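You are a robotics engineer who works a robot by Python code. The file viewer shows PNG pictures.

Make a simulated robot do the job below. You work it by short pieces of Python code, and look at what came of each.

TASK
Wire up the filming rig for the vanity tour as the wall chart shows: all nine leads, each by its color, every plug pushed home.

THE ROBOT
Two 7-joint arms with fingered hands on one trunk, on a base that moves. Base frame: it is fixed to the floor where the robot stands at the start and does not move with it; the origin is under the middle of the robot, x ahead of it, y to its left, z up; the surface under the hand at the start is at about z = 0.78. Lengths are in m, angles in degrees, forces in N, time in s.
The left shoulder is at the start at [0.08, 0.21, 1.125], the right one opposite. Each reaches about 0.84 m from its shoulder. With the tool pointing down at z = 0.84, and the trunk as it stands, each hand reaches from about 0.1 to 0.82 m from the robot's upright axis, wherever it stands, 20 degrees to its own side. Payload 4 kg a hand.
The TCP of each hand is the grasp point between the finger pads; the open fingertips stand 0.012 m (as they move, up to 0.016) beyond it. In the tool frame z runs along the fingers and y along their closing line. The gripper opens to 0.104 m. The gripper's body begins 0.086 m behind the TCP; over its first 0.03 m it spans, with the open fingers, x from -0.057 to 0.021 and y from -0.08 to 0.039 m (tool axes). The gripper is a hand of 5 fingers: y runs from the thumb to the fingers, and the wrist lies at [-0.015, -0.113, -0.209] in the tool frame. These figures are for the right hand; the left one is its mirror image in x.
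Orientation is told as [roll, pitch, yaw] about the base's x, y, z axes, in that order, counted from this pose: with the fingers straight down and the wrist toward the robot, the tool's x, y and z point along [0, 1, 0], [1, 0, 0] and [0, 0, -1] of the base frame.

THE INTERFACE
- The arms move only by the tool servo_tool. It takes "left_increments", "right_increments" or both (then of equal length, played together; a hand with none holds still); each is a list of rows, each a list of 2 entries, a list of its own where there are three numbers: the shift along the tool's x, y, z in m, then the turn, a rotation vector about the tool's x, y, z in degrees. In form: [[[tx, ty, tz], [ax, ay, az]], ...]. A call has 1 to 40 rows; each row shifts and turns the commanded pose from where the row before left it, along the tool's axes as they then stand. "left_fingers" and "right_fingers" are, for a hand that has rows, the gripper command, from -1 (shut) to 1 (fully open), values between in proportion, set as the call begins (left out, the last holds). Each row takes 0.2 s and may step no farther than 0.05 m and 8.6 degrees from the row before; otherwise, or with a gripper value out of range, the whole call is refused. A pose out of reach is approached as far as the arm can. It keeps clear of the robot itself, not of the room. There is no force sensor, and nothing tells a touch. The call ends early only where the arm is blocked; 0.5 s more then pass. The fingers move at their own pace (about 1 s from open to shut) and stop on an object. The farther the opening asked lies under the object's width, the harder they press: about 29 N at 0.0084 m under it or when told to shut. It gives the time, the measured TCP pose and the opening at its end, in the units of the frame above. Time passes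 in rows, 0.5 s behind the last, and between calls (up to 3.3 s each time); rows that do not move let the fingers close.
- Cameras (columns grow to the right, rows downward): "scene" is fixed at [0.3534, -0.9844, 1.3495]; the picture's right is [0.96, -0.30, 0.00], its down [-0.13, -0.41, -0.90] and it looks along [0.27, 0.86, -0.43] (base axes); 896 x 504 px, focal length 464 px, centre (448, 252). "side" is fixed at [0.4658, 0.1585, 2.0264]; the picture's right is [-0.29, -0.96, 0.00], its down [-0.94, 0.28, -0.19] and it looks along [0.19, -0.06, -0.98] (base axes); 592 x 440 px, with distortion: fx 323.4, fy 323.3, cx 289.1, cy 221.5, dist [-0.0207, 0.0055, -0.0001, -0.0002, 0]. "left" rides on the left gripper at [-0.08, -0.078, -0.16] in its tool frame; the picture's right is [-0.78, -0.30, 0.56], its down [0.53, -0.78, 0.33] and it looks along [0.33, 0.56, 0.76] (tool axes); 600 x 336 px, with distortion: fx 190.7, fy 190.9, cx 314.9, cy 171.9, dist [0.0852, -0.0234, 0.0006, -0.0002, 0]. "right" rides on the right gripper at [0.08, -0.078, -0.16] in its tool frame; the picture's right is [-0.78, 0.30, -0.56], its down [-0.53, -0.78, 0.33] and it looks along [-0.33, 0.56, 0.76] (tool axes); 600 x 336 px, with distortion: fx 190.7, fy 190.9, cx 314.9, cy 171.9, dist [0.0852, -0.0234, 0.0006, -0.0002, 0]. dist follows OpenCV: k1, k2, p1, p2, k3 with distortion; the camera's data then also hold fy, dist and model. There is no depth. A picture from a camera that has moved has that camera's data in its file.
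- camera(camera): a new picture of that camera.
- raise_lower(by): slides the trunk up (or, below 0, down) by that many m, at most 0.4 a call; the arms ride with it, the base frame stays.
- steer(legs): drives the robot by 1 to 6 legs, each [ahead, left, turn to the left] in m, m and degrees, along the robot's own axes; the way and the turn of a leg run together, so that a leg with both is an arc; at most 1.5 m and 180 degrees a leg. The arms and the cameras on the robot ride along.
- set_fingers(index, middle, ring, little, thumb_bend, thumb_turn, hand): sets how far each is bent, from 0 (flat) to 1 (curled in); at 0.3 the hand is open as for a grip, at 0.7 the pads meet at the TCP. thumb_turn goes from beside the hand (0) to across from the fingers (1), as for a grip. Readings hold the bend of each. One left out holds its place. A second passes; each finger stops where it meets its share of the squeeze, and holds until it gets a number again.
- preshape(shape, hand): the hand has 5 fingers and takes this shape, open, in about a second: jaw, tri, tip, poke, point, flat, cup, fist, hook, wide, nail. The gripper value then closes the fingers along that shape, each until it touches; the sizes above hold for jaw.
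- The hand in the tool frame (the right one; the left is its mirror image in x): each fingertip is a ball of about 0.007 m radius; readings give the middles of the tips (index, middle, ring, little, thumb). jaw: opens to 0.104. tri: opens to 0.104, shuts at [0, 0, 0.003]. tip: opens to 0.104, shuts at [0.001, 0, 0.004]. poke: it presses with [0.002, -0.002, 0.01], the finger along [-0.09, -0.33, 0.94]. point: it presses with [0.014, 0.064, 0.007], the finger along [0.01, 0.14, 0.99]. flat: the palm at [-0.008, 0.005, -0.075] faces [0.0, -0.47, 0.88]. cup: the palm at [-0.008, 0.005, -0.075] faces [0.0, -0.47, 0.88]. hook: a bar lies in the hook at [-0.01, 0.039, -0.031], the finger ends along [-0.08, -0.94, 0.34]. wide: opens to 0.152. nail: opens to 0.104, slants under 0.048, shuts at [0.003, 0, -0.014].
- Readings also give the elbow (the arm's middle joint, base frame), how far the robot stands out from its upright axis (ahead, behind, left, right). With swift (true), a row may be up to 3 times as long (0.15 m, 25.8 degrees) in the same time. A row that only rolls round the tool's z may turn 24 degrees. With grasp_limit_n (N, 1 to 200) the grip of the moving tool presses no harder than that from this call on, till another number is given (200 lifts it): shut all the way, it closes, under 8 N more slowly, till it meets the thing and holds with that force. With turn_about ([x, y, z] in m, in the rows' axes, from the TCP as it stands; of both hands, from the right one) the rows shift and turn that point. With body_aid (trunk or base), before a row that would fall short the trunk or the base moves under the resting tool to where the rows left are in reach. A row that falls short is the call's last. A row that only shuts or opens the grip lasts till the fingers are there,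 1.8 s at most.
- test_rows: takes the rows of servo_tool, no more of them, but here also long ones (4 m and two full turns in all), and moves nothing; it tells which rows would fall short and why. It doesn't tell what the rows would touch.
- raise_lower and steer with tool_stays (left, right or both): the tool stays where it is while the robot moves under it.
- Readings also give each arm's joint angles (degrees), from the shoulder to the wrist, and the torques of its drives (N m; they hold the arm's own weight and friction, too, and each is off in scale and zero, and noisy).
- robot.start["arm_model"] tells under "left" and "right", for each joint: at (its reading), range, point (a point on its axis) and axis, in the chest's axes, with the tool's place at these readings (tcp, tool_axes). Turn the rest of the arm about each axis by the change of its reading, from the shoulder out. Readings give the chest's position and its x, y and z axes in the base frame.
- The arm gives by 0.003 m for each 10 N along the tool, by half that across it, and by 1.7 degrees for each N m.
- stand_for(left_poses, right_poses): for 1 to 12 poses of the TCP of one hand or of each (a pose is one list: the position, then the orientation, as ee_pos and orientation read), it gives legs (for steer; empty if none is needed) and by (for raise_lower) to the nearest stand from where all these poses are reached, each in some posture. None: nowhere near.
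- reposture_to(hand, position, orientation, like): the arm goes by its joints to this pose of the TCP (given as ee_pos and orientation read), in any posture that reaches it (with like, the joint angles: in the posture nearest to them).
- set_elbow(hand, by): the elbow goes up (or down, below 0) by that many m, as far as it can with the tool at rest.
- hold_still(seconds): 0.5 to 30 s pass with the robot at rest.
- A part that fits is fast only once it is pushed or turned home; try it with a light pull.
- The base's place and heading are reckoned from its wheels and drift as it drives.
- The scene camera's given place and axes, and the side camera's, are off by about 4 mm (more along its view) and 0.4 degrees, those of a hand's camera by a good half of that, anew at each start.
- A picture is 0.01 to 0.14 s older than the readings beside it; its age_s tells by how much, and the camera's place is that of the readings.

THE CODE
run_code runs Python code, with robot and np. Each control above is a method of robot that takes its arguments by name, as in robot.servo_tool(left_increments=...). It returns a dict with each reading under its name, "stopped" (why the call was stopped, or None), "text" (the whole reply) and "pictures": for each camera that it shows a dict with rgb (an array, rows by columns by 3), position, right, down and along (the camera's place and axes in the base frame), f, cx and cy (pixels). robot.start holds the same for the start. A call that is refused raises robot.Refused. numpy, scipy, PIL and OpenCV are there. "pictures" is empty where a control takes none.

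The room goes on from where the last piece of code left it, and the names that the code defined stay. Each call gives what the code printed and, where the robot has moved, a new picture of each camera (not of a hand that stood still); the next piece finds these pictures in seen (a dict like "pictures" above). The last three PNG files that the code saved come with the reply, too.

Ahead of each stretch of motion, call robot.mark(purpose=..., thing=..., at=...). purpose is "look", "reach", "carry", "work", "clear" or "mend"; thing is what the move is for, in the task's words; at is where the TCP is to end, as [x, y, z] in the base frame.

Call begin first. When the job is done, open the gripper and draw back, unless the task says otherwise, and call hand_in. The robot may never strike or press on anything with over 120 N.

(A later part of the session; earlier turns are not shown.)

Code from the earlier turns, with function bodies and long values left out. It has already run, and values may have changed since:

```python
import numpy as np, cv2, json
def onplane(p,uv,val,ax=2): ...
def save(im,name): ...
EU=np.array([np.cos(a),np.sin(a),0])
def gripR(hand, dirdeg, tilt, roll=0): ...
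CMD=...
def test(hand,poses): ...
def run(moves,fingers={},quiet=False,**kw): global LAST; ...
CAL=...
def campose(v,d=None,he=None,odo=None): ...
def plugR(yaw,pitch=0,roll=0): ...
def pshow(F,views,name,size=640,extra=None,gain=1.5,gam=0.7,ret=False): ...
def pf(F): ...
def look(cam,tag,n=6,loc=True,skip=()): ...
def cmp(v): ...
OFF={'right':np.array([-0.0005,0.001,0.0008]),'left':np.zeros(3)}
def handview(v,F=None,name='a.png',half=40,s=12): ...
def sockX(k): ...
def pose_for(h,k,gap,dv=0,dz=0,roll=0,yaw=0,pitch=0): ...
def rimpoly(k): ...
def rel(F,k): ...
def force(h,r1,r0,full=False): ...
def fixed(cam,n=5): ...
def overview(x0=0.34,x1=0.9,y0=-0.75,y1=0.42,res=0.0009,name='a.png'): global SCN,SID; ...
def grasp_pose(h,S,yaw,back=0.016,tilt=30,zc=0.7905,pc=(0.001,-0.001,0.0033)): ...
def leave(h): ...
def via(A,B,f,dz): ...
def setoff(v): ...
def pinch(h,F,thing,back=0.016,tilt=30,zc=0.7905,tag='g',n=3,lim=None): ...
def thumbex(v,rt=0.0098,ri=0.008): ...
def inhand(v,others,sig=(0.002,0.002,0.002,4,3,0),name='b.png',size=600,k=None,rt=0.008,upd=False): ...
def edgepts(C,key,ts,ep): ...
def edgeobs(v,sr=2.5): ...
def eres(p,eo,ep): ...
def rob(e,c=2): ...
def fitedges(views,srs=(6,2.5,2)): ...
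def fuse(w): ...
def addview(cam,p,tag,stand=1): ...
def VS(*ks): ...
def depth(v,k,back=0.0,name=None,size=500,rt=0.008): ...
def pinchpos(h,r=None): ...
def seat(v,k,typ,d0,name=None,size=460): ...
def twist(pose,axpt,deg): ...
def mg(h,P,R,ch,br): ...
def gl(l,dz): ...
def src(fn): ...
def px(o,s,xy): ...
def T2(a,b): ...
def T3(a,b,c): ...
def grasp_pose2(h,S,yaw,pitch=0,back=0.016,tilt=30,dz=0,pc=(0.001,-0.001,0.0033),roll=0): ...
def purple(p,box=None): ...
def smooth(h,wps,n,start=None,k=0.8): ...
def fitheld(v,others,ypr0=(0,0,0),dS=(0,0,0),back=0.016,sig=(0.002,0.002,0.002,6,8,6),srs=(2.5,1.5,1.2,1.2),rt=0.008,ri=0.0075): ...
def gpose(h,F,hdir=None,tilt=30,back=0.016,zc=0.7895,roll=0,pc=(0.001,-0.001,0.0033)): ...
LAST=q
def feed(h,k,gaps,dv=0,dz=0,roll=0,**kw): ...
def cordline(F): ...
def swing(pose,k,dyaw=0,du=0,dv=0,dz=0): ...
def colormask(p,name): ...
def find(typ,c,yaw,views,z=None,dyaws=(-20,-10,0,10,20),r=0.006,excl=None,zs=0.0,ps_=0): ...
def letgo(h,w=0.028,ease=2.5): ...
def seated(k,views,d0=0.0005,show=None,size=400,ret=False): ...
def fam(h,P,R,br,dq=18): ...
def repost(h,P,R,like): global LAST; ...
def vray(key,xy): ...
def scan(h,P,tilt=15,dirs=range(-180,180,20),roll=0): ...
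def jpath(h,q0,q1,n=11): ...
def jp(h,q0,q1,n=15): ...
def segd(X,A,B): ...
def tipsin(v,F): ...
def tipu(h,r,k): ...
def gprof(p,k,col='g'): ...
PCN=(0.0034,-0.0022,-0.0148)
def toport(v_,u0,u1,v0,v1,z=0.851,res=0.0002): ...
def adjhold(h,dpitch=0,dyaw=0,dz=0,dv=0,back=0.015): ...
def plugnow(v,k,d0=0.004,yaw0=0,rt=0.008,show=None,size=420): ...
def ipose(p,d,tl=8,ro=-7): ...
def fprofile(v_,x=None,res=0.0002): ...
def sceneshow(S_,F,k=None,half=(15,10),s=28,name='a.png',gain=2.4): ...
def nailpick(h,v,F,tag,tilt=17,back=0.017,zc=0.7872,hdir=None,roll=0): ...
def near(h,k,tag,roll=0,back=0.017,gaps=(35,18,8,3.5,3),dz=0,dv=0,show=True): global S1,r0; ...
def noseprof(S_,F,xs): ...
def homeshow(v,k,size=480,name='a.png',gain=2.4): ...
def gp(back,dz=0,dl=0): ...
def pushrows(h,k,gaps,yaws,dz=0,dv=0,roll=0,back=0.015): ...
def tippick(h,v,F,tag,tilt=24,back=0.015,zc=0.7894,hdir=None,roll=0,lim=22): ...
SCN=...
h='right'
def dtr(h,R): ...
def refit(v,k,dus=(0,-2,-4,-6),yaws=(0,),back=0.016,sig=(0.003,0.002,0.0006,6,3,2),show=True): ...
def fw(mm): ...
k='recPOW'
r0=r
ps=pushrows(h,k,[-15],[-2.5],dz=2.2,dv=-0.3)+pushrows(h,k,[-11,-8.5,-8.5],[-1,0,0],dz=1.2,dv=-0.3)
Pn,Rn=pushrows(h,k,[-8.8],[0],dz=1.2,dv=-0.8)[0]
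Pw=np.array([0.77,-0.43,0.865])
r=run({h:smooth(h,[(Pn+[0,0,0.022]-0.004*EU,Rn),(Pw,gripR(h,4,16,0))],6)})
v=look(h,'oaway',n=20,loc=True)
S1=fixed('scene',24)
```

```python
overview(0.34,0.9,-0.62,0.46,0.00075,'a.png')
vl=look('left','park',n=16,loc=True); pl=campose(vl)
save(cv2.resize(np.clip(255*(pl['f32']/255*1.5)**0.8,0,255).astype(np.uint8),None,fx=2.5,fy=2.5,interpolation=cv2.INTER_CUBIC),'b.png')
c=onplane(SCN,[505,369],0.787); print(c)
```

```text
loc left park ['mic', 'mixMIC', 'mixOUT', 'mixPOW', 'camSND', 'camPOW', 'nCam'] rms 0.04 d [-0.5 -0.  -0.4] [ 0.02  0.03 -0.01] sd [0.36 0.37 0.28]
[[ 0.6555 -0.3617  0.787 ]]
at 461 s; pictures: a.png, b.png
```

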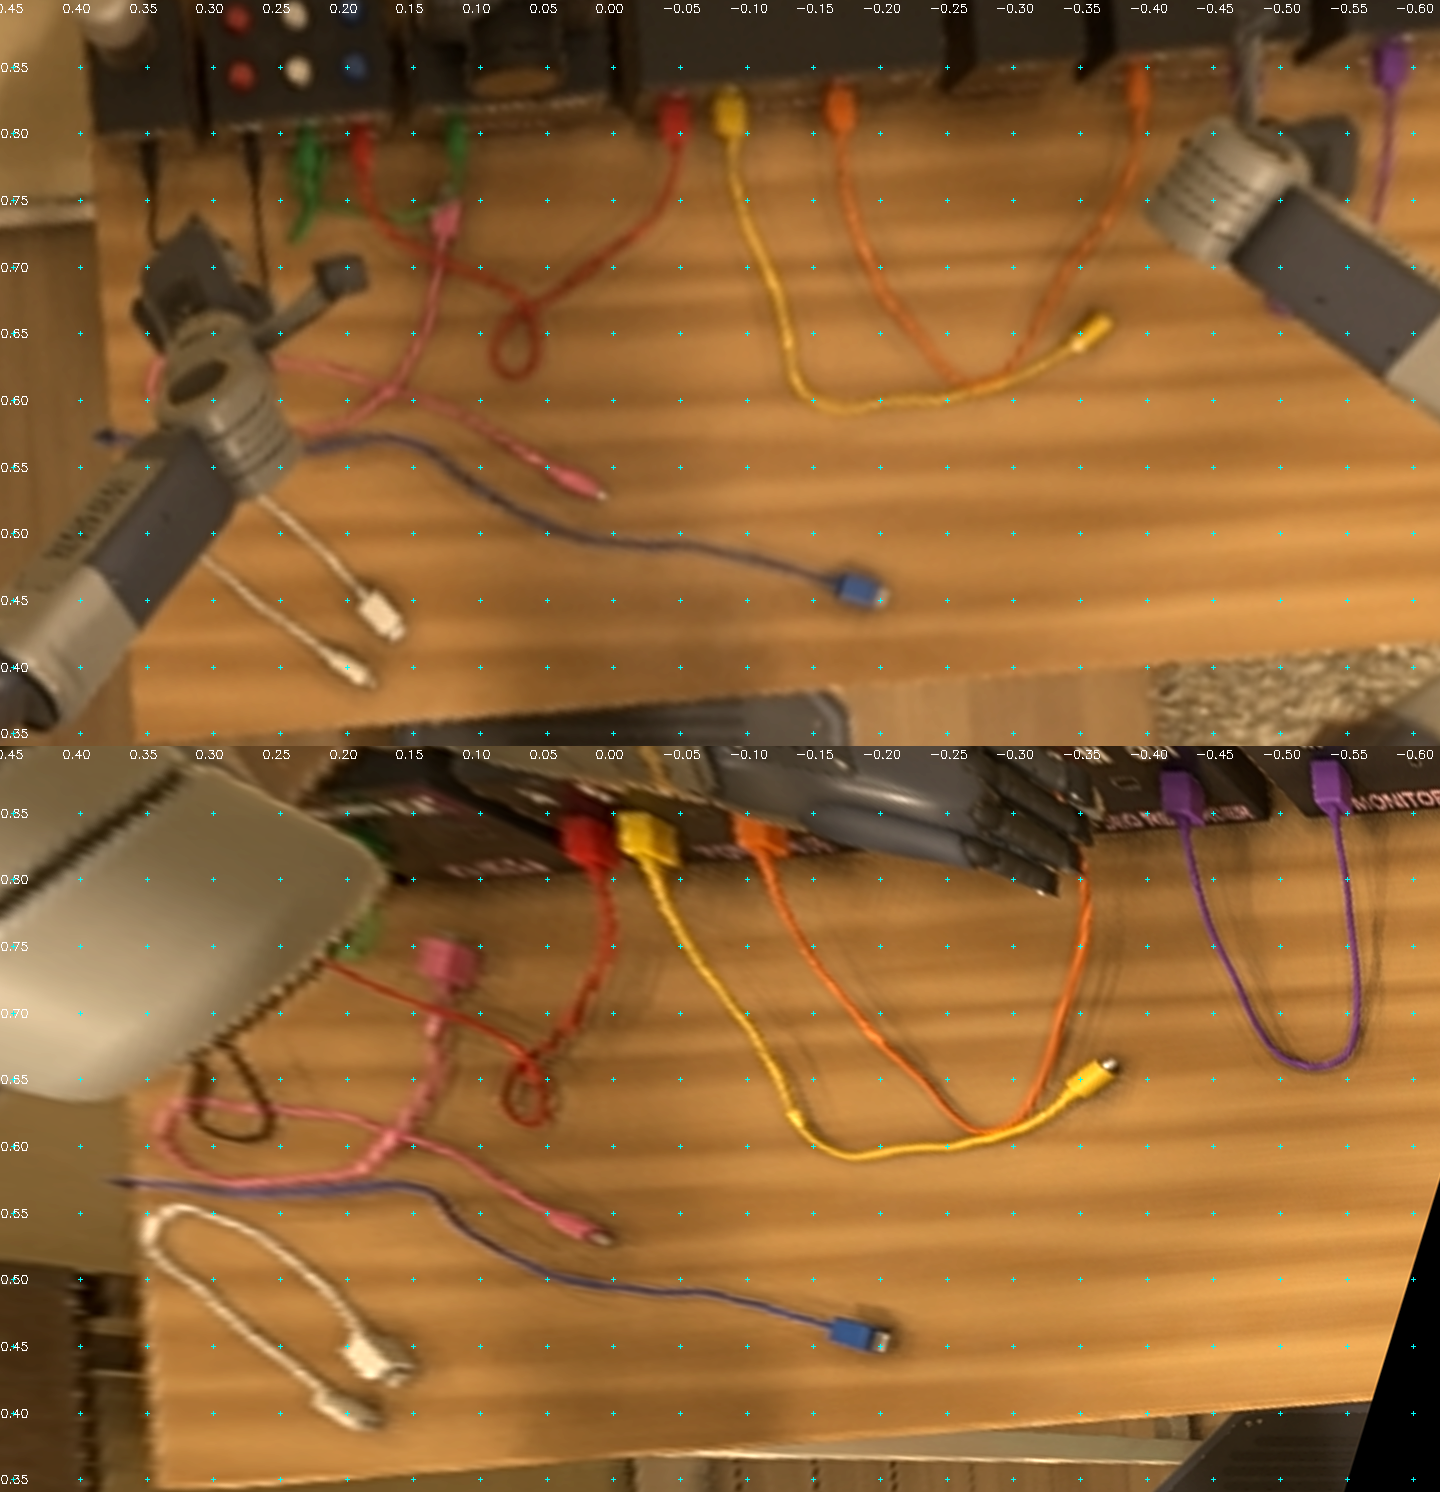

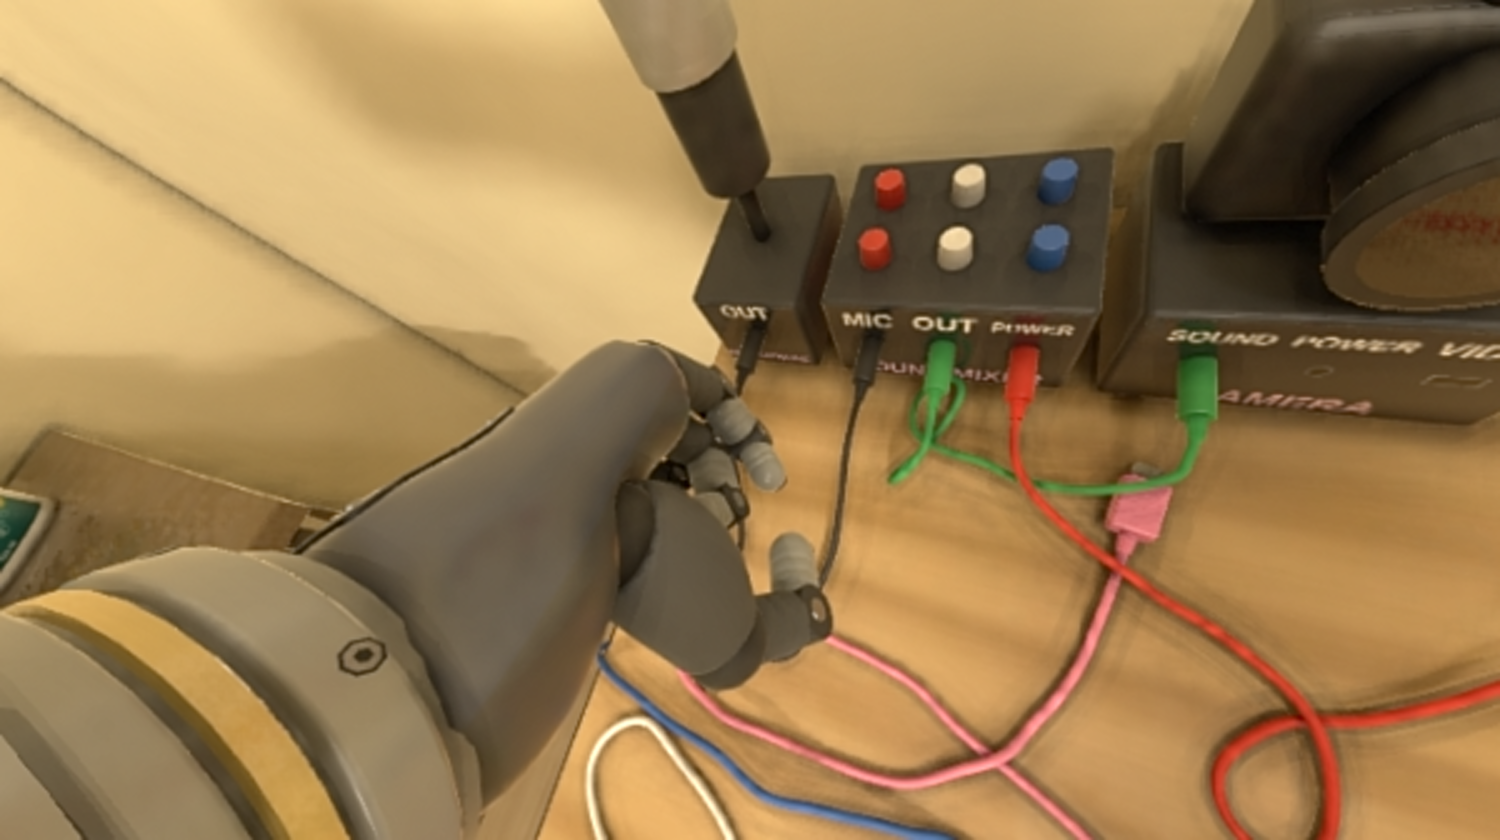

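```python
SCN=fixed('scene',16); SID=fixed('side',16)
PD=find('dc',(0.536,0.014),-113,[('scene',SCN),('side',SID),('left',pl)][:2]); pf(PD); pshow(PD,[('scene',SCN),('side',SID)],'a.png',360)
YD=find('dc',(0.66,-0.372),-57,[('scene',SCN),('side',SID)]); pf(YD); pshow(YD,[('scene',SCN),('side',SID)],'b.png',360)
h='right'
Pg,Rg=gpose(h,PD,tilt=16,back=0.016,zc=0.7872,pc=PCN)
fam(h,Pg,Rg,1,12); print('-'); fam(h,Pg,Rg,-1,12)
Fm=dict(typ='dc',S=sockX('monPOW'),R=plugR(CAL['ang'],0,0),ypr=[CAL['ang'],0,0]); Pm,Rm=gpose(h,Fm,tilt=16,back=0.016,zc=0.819,pc=PCN); print('mon',Pm); fam(h,Pm,Rm,1,12)
print(LAST['right_joint angles'])
```

```text
dc S [0.5335 0.017  0.787 ] ypr [-116.7    0.     0. ] dim [28.  11.8 11.8  9.   5.5  5.5] sd [1.05 1.71 0.  ] [2.8 0.  0. ] 0.29
dc S [ 0.6598 -0.3693  0.787 ] ypr [-53.   0.   0.] dim [28.  11.8 11.8  9.   5.5  5.5] sd [0.72 0.8  0.  ] [2.1 0.  0. ] 0.24
[-64  61  84  39 132 107  54] [ 0.4  -0.05  1.06] 8
[-64  66  96  39 119 104  52] [ 0.4  -0.04  1.08] 11
[-63  57  72  39 145 110  58] [ 0.4  -0.06  1.03] 5
[-63  70 108  39 107  99  50] [ 0.41 -0.03  1.1 ] 15
[-61  54  60  39 157 112  61] [ 0.4  -0.08  1.02] 3
[-61  74 120  39  94  95  49] [ 0.43 -0.03  1.13] 19
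[-58  51  48  39 169 113  65] [ 0.41 -0.09  1.  ] -4
[-58  78 132  39  81  91  49] [ 0.44 -0.03  1.15] 15
[-55  49  36  39 180 113  69] [ 0.42 -0.11  0.99] -15
[-55  81 144  39  69  86  51] [ 0.46 -0.04  1.17] 3
[ -51   47   24   39 -169  113   72] [ 0.43 -0.13  0.98] -5
[ -47   46   12   39 -159  112   76] [ 0.44 -0.14  0.98] 3
[ -42   46    0   39 -149  110   79] [ 0.45 -0.16  0.98] 4
[ -38   46  -12   39 -139  109   81] [ 0.46 -0.17  0.98] 6
[ -34   47  -24   39 -129  106   84] [ 0.48 -0.18  0.98] 8
[ -30   49  -36   39 -119  103   86] [ 0.49 -0.2   0.99] 11
[ -30   81 -144   39  -11   74   72] [ 0.57 -0.15  1.17] 3
[ -26   51  -48   39 -109  100   87] [ 0.51 -0.21  1.  ] 14
[ -26   78 -132   39  -25   76   77] [ 0.57 -0.17  1.15] 15
[-24  54 -60  39 -99  97  88] [ 0.53 -0.21  1.02] 18
[ -24   74 -120   39  -39   78   81] [ 0.57 -0.19  1.13] 27
[-22  57 -72  39 -88  93  88] [ 0.54 -0.22  1.03] 22
[ -22   70 -108   39  -52   81   84] [ 0.57 -0.21  1.1 ] 33
[-21  61 -84  39 -76  89  88] [ 0.55 -0.22  1.06] 26
[-21  66 -96  39 -64  85  86] [ 0.56 -0.21  1.08] 30
-
[ -64   61   84   39  -48 -107 -126] [ 0.4  -0.05  1.06] 8
[ -64   66   96   39  -61 -104 -128] [ 0.4  -0.04  1.08] 11
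[ -63   57   72   39  -35 -110 -122] [ 0.4  -0.06  1.03] 5
[ -63   70  108   39  -73 -100 -130] [ 0.41 -0.03  1.1 ] 15
[ -61   54   60   39  -23 -112 -119] [ 0.4  -0.08  1.02] 3
[ -61   74  120   39  -86  -95 -131] [ 0.43 -0.03  1.13] 19
[ -58   51   48   39  -11 -113 -115] [ 0.41 -0.09  1.  ] 2
[ -58   78  132   39  -99  -91 -131] [ 0.44 -0.03  1.15] 15
[ -55   49   36   39    0 -113 -111] [ 0.42 -0.11  0.99] 2
[ -55   81  144   39 -111  -86 -129] [ 0.46 -0.04  1.17] 3
[ -51   47   24   39   11 -113 -108] [ 0.43 -0.13  0.98] 2
[ -47   46   12   39   21 -112 -104] [ 0.44 -0.14  0.98] 3
[ -42   46    0   39   31 -110 -101] [ 0.45 -0.16  0.98] 4
[ -38   46  -12   39   41 -109  -99] [ 0.46 -0.17  0.98] 6
[ -34   47  -24   39   51 -106  -96] [ 0.48 -0.18  0.98] 8
[ -30   49  -36   39   61 -104  -94] [ 0.49 -0.2   0.99] 11
[ -30   81 -144   39  169  -74 -108] [ 0.57 -0.15  1.17] -4
[ -26   51  -48   39   71 -100  -93] [ 0.51 -0.21  1.  ] 14
[ -26   78 -132   39  155  -76 -103] [ 0.57 -0.17  1.15] 8
[-24  54 -60  39  81 -97 -92] [ 0.53 -0.21  1.02] 18
[ -24   74 -120   39  141  -78  -99] [ 0.57 -0.19  1.13] 22
[-22  57 -72  39  92 -93 -92] [ 0.54 -0.22  1.03] 22
[ -22   70 -108   39  128  -81  -96] [ 0.57 -0.21  1.1 ] 33
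[-21  61 -84  39 104 -89 -92] [ 0.55 -0.22  1.06] 26
[-21  66 -96  39 116 -85 -94] [ 0.56 -0.21  1.08] 30
mon [ 0.8443 -0.6266  0.8038]
[   5   65   84   39   90   38 -123] [ 0.57 -0.3   1.07] 36
[   5   69   96   39   77   34 -122] [ 0.58 -0.3   1.1 ] 36
[   6   61   72   39  101   42 -122] [ 0.56 -0.3   1.05] 36
[   6   74  108   39   62   30 -119] [ 0.59 -0.31  1.12] 36
[   8   58   60   39  111   46 -120] [ 0.55 -0.31  1.03] 36
[   8   78  120   39   45   27 -113] [ 0.6  -0.32  1.15] 27
[  11   55   48   39  120   49 -118] [ 0.54 -0.32  1.02] 36
[  11   81  132   39   25   24 -105] [ 0.6  -0.33  1.17] 15
[  14   52   36   39  128   52 -116] [ 0.53 -0.34  1.  ] 35
[ 14  84 144  39   3  23 -94] [ 0.6  -0.35  1.19] 3
[  18   51   24   39  136   55 -113] [ 0.51 -0.35  1.  ] 27
[  22   50   12   39  144   57 -110] [ 0.5  -0.37  0.99] 20
[  26   49    0   39  151   59 -107] [ 0.49 -0.39  0.99] 12
[  30   50  -12   39  159   60 -103] [ 0.49 -0.41  0.99] 5
[ 34  51 -24  39 167  61 -99] [ 0.48 -0.42  1.  ] -2
[ 38  52 -36  39 174  62 -96] [ 0.47 -0.44  1.  ] -10
[  38   84 -144   39  -98   41  -64] [ 0.53 -0.49  1.19] 3
[  42   55  -48   39 -177   62  -92] [ 0.47 -0.46  1.02] -13
[  42   81 -132   39 -110   46  -65] [ 0.51 -0.5   1.17] 15
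[  44   58  -60   39 -169   61  -87] [ 0.47 -0.48  1.03] -4
[  44   78 -120   39 -120   50  -68] [ 0.5  -0.51  1.15] 27
[  46   61  -72   39 -160   60  -83] [ 0.47 -0.49  1.05] 4
[  46   74 -108   39 -131   53  -71] [ 0.49 -0.51  1.12] 33
[  47   65  -84   39 -151   59  -79] [ 0.47 -0.5   1.07] 13
[  47   69  -96   39 -141   56  -75] [ 0.48 -0.51  1.1 ] 23
[45.6, 85.8, -113.8, 86.2, -130.8, 82.8, -35.8]
at 461 s; pictures: a.png, b.png
```

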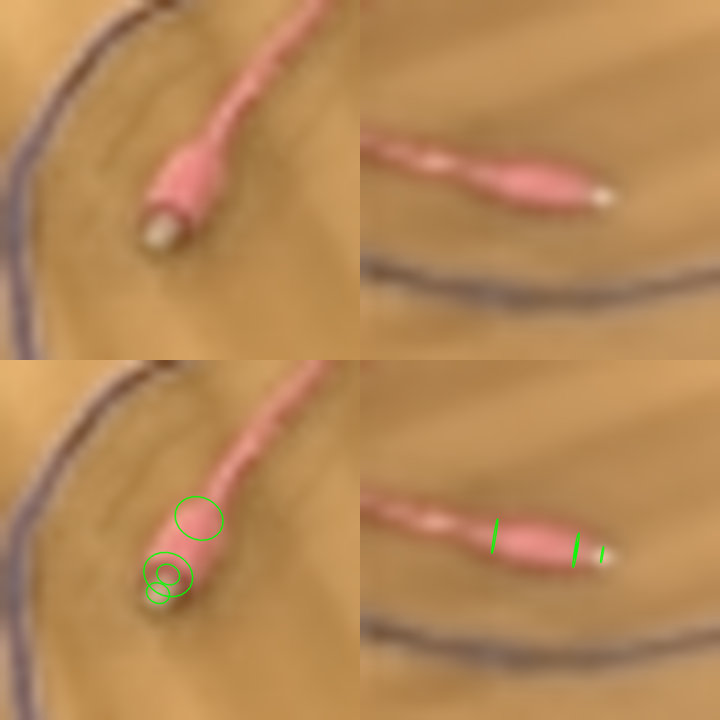

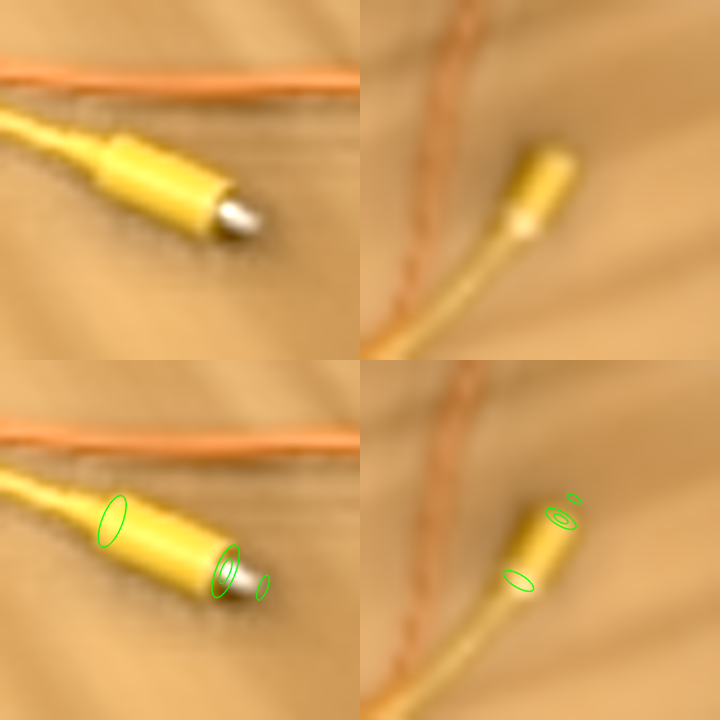

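```python
print(np.round(LAST['right_fingertips'],3))
print('left cam',pl['position'],'left elbow',LAST['left_elbow'])
OFF[h]=np.array([-0.0003,0.0005,0.0])
Pg,Rg=gpose(h,PD,tilt=16,back=0.016,zc=0.7872,pc=PCN); Ph=Pg+[0,0,0.028]
print('tips',np.round(np.array(LAST['right_fingertips'])@Rg.T+Pg,3)); print('wrist',Pg+Rg@[-0.015,-0.113,-0.209],'cam',Pg+Rg@[0.08,-0.078,-0.16])
ps=smooth(h,[([0.68,-0.25,0.865],gripR(h,-45,16,0)),([0.56,-0.01,0.84],gripR(h,-108,16,0)),(Ph,Rg)],16); print(len(ps),test(h,ps)[:200])
```

```text
[[ 0.002  0.018 -0.014]
 [-0.008 -0.004 -0.048]
 [-0.025 -0.007 -0.055]
 [-0.036 -0.008 -0.061]
 [ 0.002 -0.018 -0.015]]
left cam [0.646  0.1987 1.0594] left elbow [0.3504, 0.4171, 1.2424]
tips [[0.523 0.04  0.786]
 [0.552 0.049 0.816]
 [0.562 0.063 0.818]
 [0.569 0.074 0.821]
 [0.555 0.025 0.787]]
wrist [0.672  0.0445 0.9688] cam [ 0.5935 -0.0334  0.9479]
27 every row is in reach
right fingertips at the last pose, as now bent (base frame): [[0.523, 0.04, 0.814], [0.552, 0.048, 0.843], [0.563, 0.063, 0.845], [0.569, 0.074, 0.849], [0.556, 0.025, 0.814]]
at 461 s; pictures: scene, side
```

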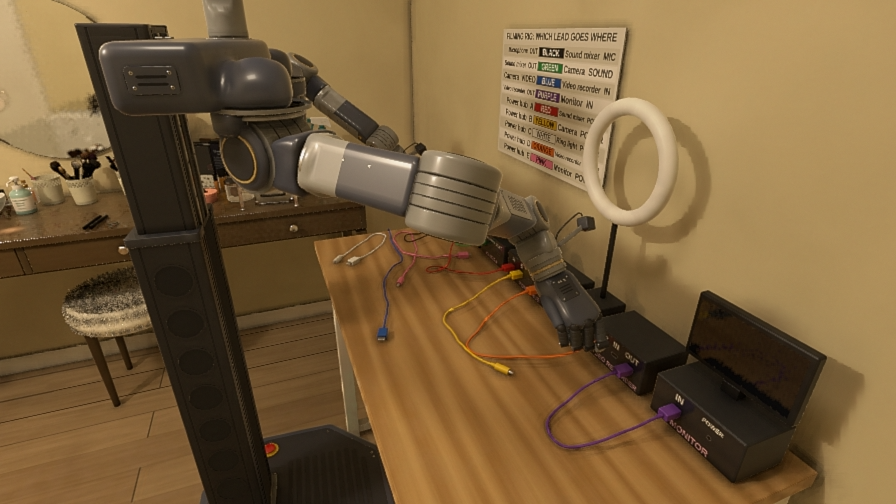

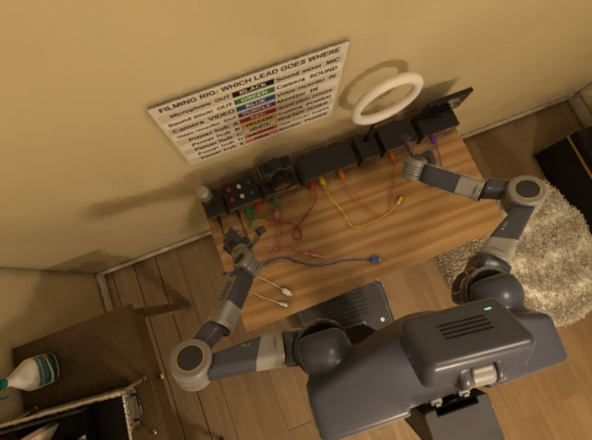

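```python
robot.mark(purpose='reach',thing='pink lead, round plug',at=[float(x) for x in Pg])
r=run({h:ps},{h:fw(22)})
v=look(h,'pdh',n=12); cmp(v); p=campose(v)
F=find('dc',PD['S'][:2],-116,[(h,p)],dyaws=(-8,0,8),r=0.003,excl={h:thumbex(v,0.008)}); pf(F); tipsin(v,F); handview(v,F,'a.png',45,6)
```

```text
right t 467.0 stop None pos [0.5396 0.0327 0.8004] err mm [1.  1.7 0.4] rot err [-0.18  0.31  0.15] w 0.0221
   q [-19.1, 71.4, -103.4, 44.3, -55.9, 83.3, 88.3] elbow [0.5767, -0.2174, 1.1108] chest [0.2235, -0.0791, 1.2024] tips [0.0025, 0.0179, -0.0142] [0.002, -0.0177, -0.0153]
no labels
vision-cmd [-0.4  1.5  0.2] [-0.17  0.32  0.1 ] read-cmd [1.  1.7 0.4] cam-cmd [-0.4  1.5  0.2] fk-cmd [-2.2  2.2  1.1]
dc S [0.5319 0.0139 0.787 ] ypr [-115.5    0.     0. ] dim [28.  11.8 11.8  9.   5.5  5.5] sd [0.23 0.32 0.  ] [0.9 0.  0. ] 0.26
tips in plug frame [[-21.4, -20.1, 27.6], [-21.5, 15.5, 28.4]]
at 467 s; pictures: scene, right, side, a.png
```

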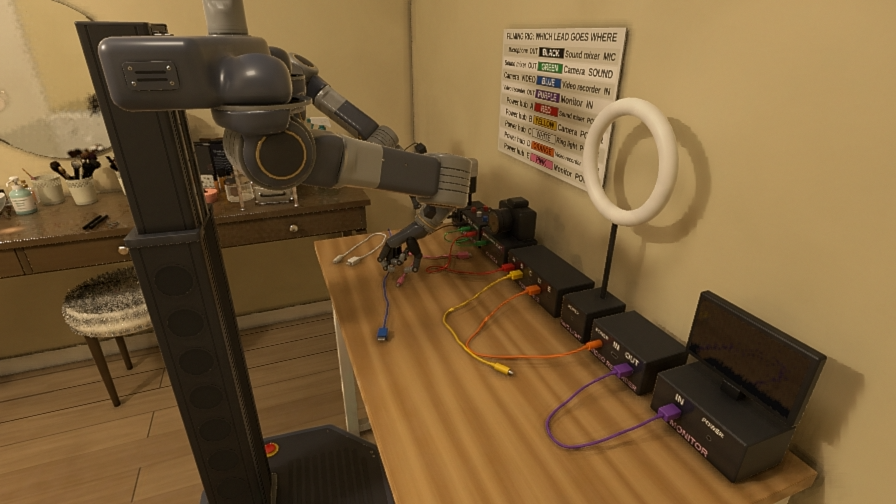

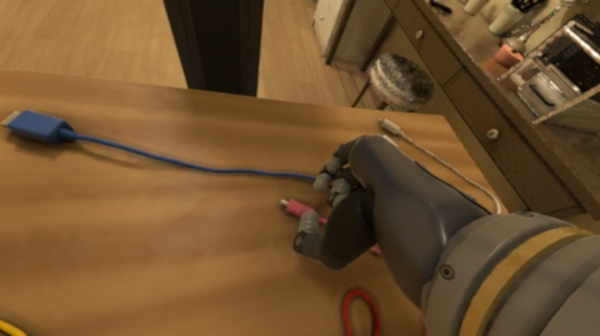

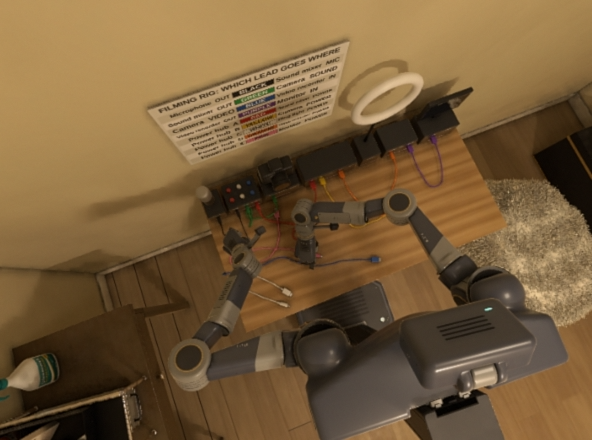

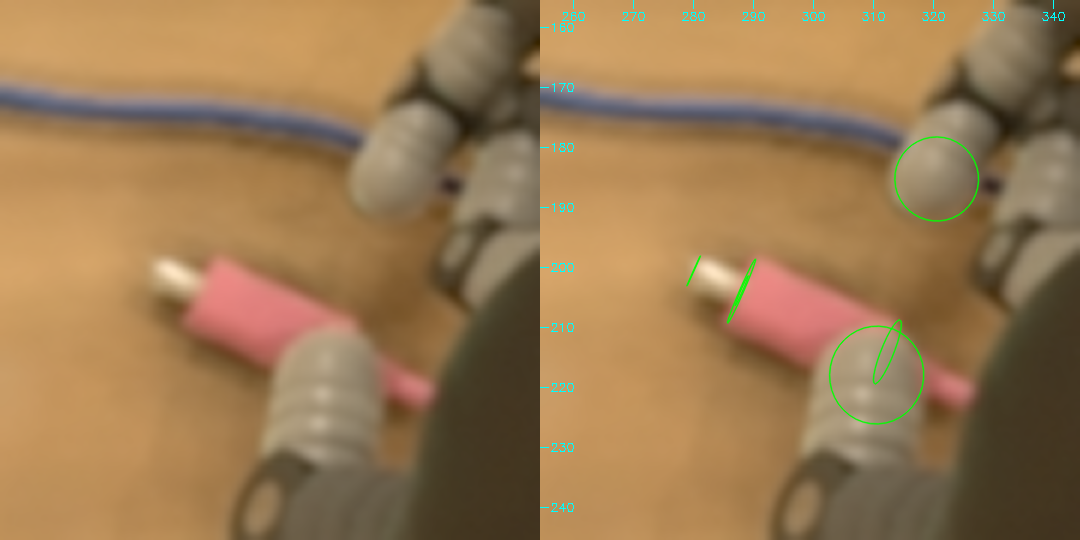

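```python
v,F=nailpick(h,v,F,'pdg',tilt=17,back=0.017)
```

```text
step [-0.0014 -0.0032 -0.0282]
right t 469.0 stop None pos [0.5381 0.0291 0.7728] err mm [0.9 1.3 0.9] rot err [-0.23  0.22 -0.29] w 0.0095
   q [-21.9, 68.4, -103.9, 38.4, -56.3, 83.7, 84.6] elbow [0.5675, -0.2031, 1.097] chest [0.2232, -0.0791, 1.2024] tips [0.0029, 0.0097, -0.0141] [0.0028, -0.0137, -0.0151]
no labels
vision-cmd [-0.1  1.1  0.4] [-0.14  0.23 -0.32] read-cmd [0.9 1.3 0.9] cam-cmd [-0.1  1.1  0.4] fk-cmd [-1.1  2.   1.7]
dc S [0.5315 0.0134 0.7866] ypr [-116.3    0.     0. ] dim [28.  11.8 11.8  9.   5.5  5.5] sd [0.24 0.35 0.  ] [0.8 0.  0. ] 0.35
tips in plug frame [[-17.7, -11.5, -0.0], [-18.3, 11.9, 0.9]]
at 469 s; pictures: scene, right, side, a.png
```

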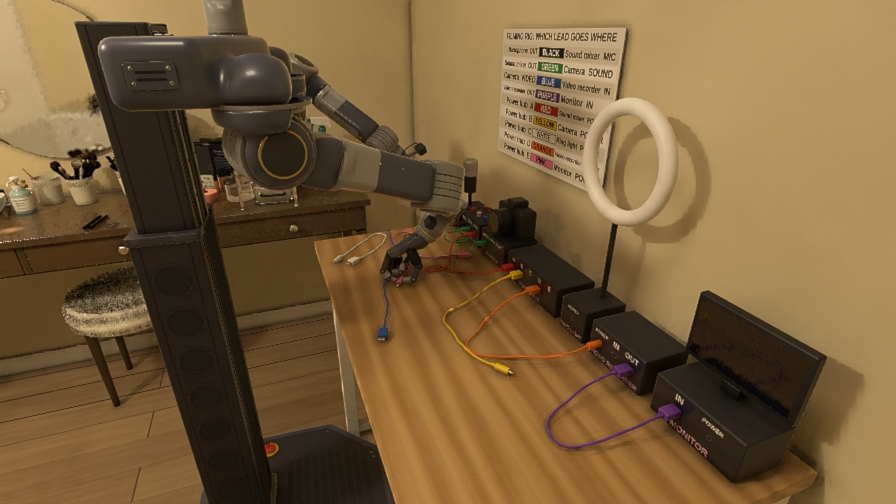

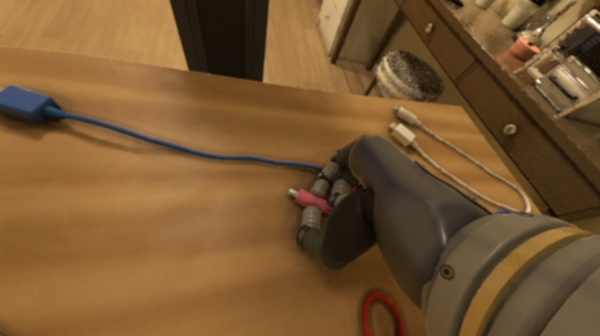

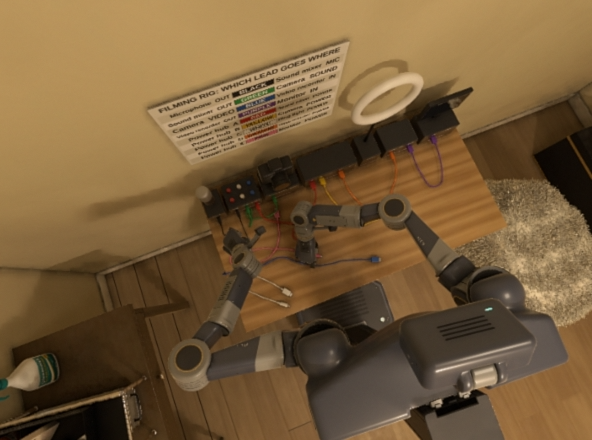

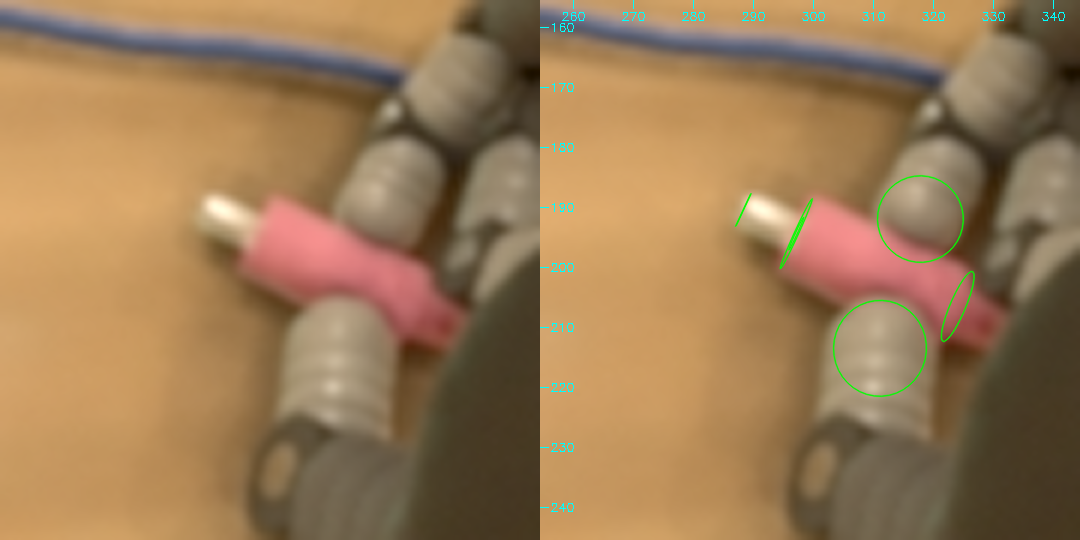

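```python
k='monPOW'; P0c,R0c=CMD[h]
PS,RS=pose_for(h,k,0.035)
robot.mark(purpose='carry',thing='pink lead, round plug to the monitor POWER socket',at=[float(x) for x in PS])
ps=smooth(h,[(P0c+[-0.001,-0.003,0.018],R0c),([0.535,-0.10,0.81],gripR(h,-100,17,0)),([0.545,-0.34,0.815],gripR(h,-80,17,0))],14); print(len(ps),test(h,ps)[:100])
r=run({h:ps},{h:-1},grasp_limit_n=14)
overview(0.34,0.9,-0.62,0.46,0.0009,'a.png')
vl=look('left','park',n=8,loc=False); save(cv2.resize(np.clip(255*(vl['raw']['f32']/255*1.5)**0.8,0,255).astype(np.uint8),None,fx=2,fy=2,interpolation=cv2.INTER_CUBIC),'b.png')
```

```text
15 every row is in reach
right fingertips at the last pose, as now bent (base frame): [[0.535, -0.34, 0
right t 472.8 stop None pos [ 0.5448 -0.3427  0.8158] err mm [-0.2 -2.7  0.8] rot err [ 0.05  0.31 -0.3 ] w 0.0065
   q [33.3, 84.3, -126.6, 90.3, -78.2, 89.9, 50.7] elbow [0.543, -0.4712, 1.1913] chest [0.2245, -0.0817, 1.2042] tips [0.0032, 0.0094, -0.013] [0.0035, -0.0134, -0.0158]
at 473 s; pictures: scene, right, side, a.png, b.png
```

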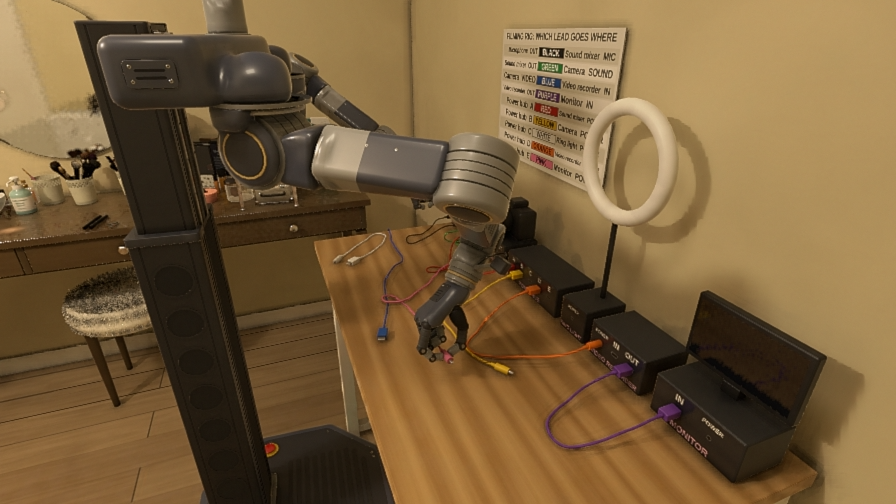

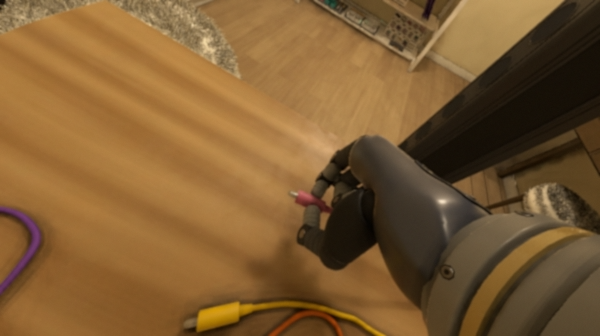

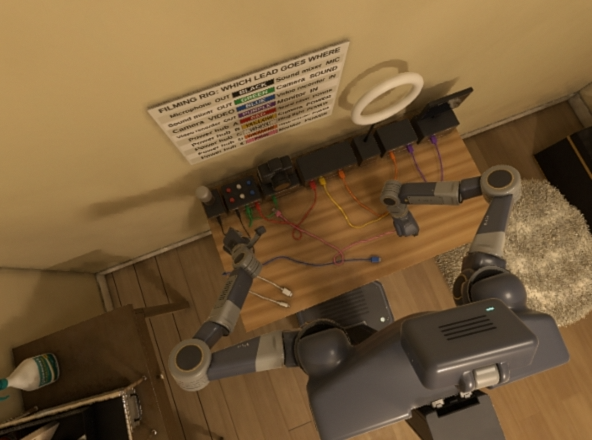

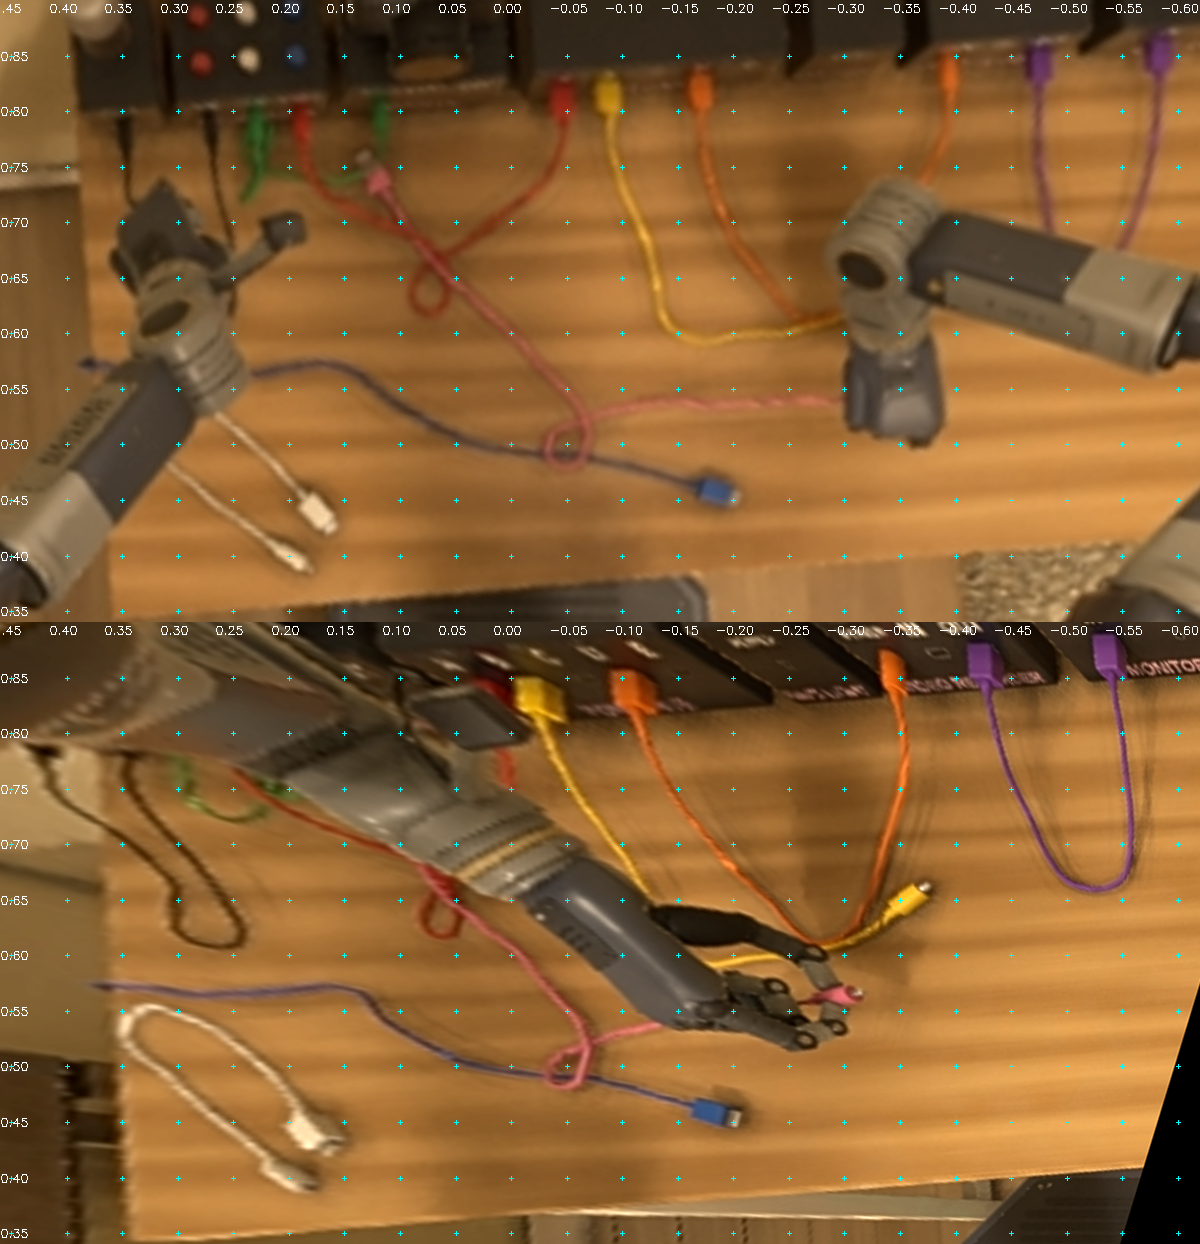

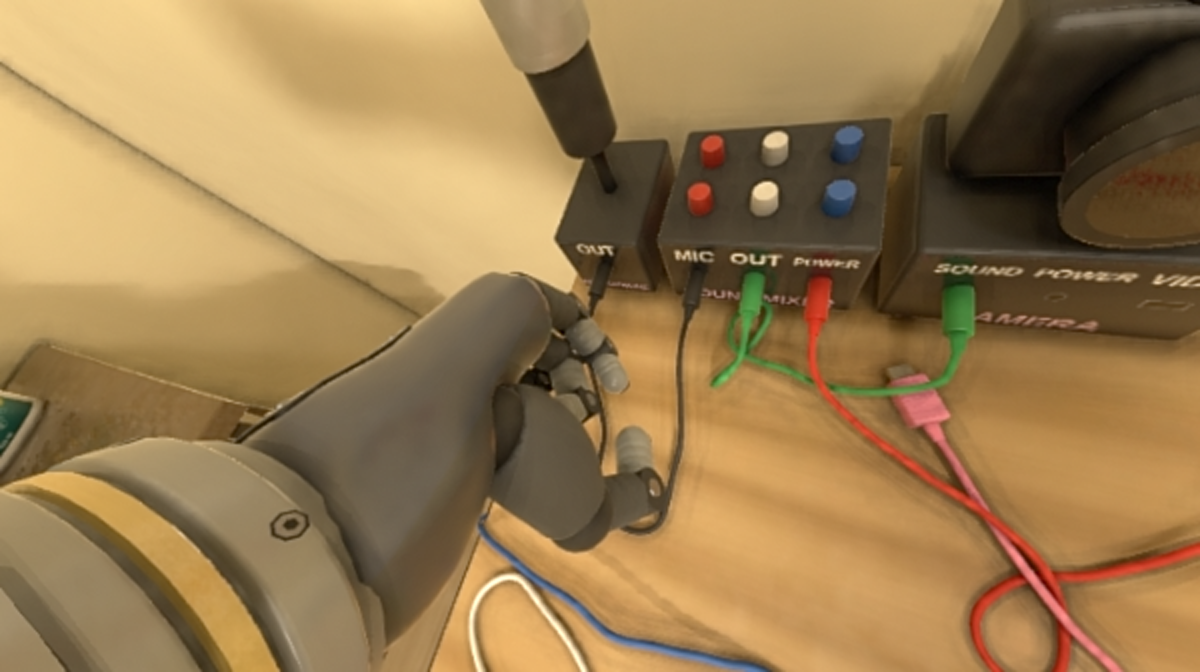

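```python
ps=smooth(h,[([0.56,-0.47,0.812],gripR(h,-70,17,0))],9); print(len(ps),test(h,ps)[:100])
r=run({h:ps})
def leftshow(name='b.png'):
    global vl
    vl=look('left','park',n=8,loc=False); save(cv2.resize(np.clip(255*(vl['raw']['f32']/255*1.5)**0.8,0,255).astype(np.uint8),None,fx=2,fy=2,interpolation=cv2.INTER_CUBIC),name)
leftshow()
```

```text
9 every row is in reach
right fingertips at the last pose, as now bent (base frame): [[0.551, -0.472, 
right t 475.5 stop None pos [ 0.5609 -0.4703  0.8111] err mm [ 0.9 -0.3 -0.9] rot err [ 0.15  0.16 -0.  ] w 0.0066
   q [48.4, 89.0, -132.2, 90.2, -90.5, 87.9, 28.1] elbow [0.4911, -0.5259, 1.2052] chest [0.2248, -0.0817, 1.2007] tips [0.0032, 0.0094, -0.013] [0.0035, -0.0134, -0.0158]
at 476 s; pictures: scene, right, side, b.png
```

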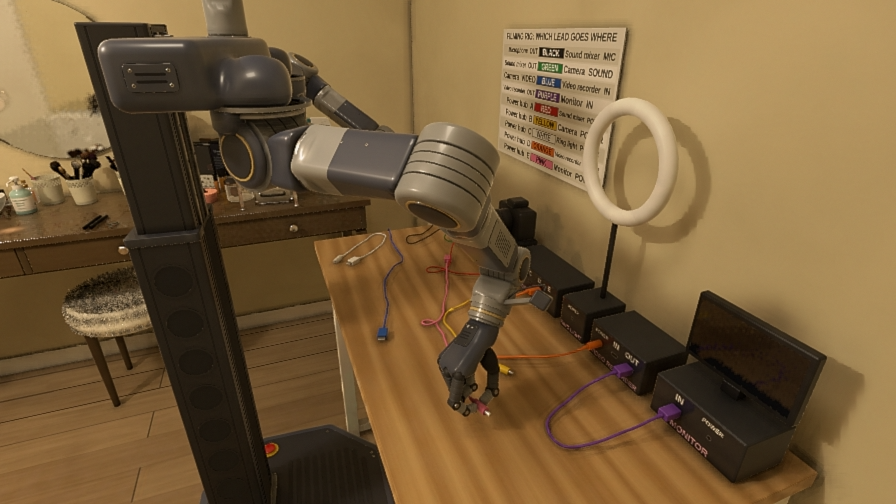

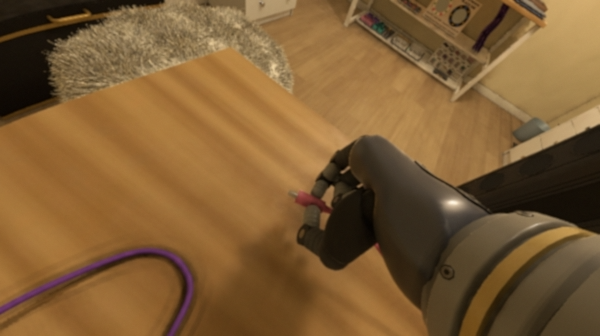

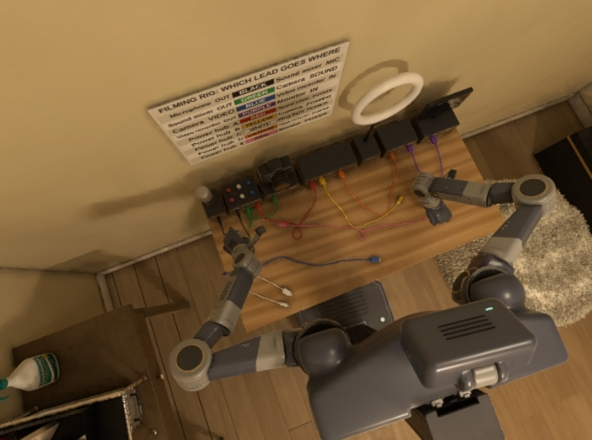

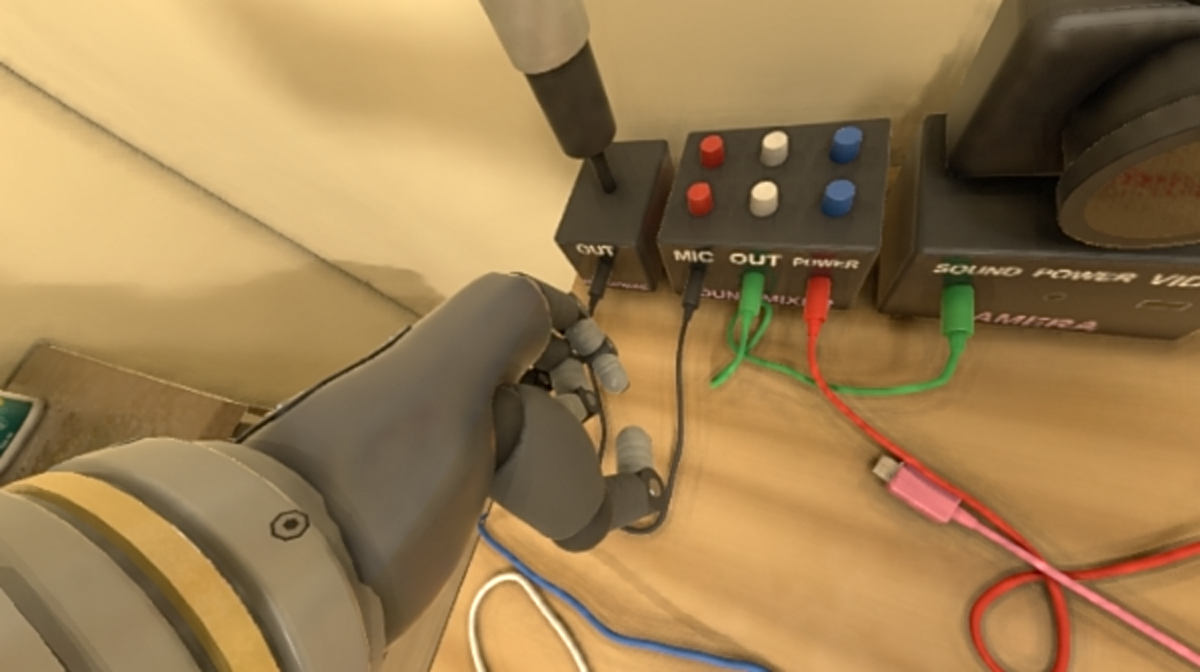

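```python
ps=smooth(h,[([0.575,-0.60,0.82],gripR(h,-55,17,0)),([0.68,-0.645,0.815],gripR(h,-15,17,0)),(PS,RS)],16); print(len(ps),test(h,ps)[:100])
r=run({h:ps})
v=look(h,'pds',n=12); cmp(v)
F,vs=fitheld(v,[],back=0.017,sig=(0.002,0.002,0.0003,6,1,0)); rel(F,k); tipsin(v,F)
S1=fixed('scene',24)
pshow(F,vs,'a.png',420,extra=[rimpoly(k)],gain=2.2); sceneshow(S1,F,k,name='b.png',s=12,gain=2.0,half=(45,22))
leftshow('c.png')
```

```text
19 every row is in reach
right fingertips at the last pose, as now bent (base frame): [[0.799, -0.639, 
right t 479.9 stop None pos [ 0.7988 -0.6313  0.8039] err mm [-0.5 -0.9  0.2] rot err [0.03 0.13 0.07] w 0.0065
   q [53.2, 81.4, -126.3, 54.7, -126.1, 47.9, -56.4] elbow [0.4671, -0.5419, 1.1732] chest [0.2243, -0.0829, 1.2049] tips [0.0045, 0.0094, -0.0134] [0.0016, -0.0128, -0.0146]
loc right pds ['monIN'] rms 0.01 d [-0.1  0.6 -0.1] [0.02 0.   0.  ] sd [0.35 0.27 0.97]
vision-cmd [-0.  -0.1  0.3] [0.03 0.15 0.07] read-cmd [-0.5 -0.9  0.2] cam-cmd [ 0.  -0.8  0.4] fk-cmd [-1.7 -1.6 -1.3]
tip-socket (u,v,z) mm [-34.17  -0.03  -0.  ] yaw,pitch,roll [ 0.2 -0.1  0. ]
tips in plug frame [[-16.6, -12.7, -0.2], [-19.8, 9.5, 0.0]]
at 480 s; pictures: scene, right, side, a.png, b.png, c.png
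```

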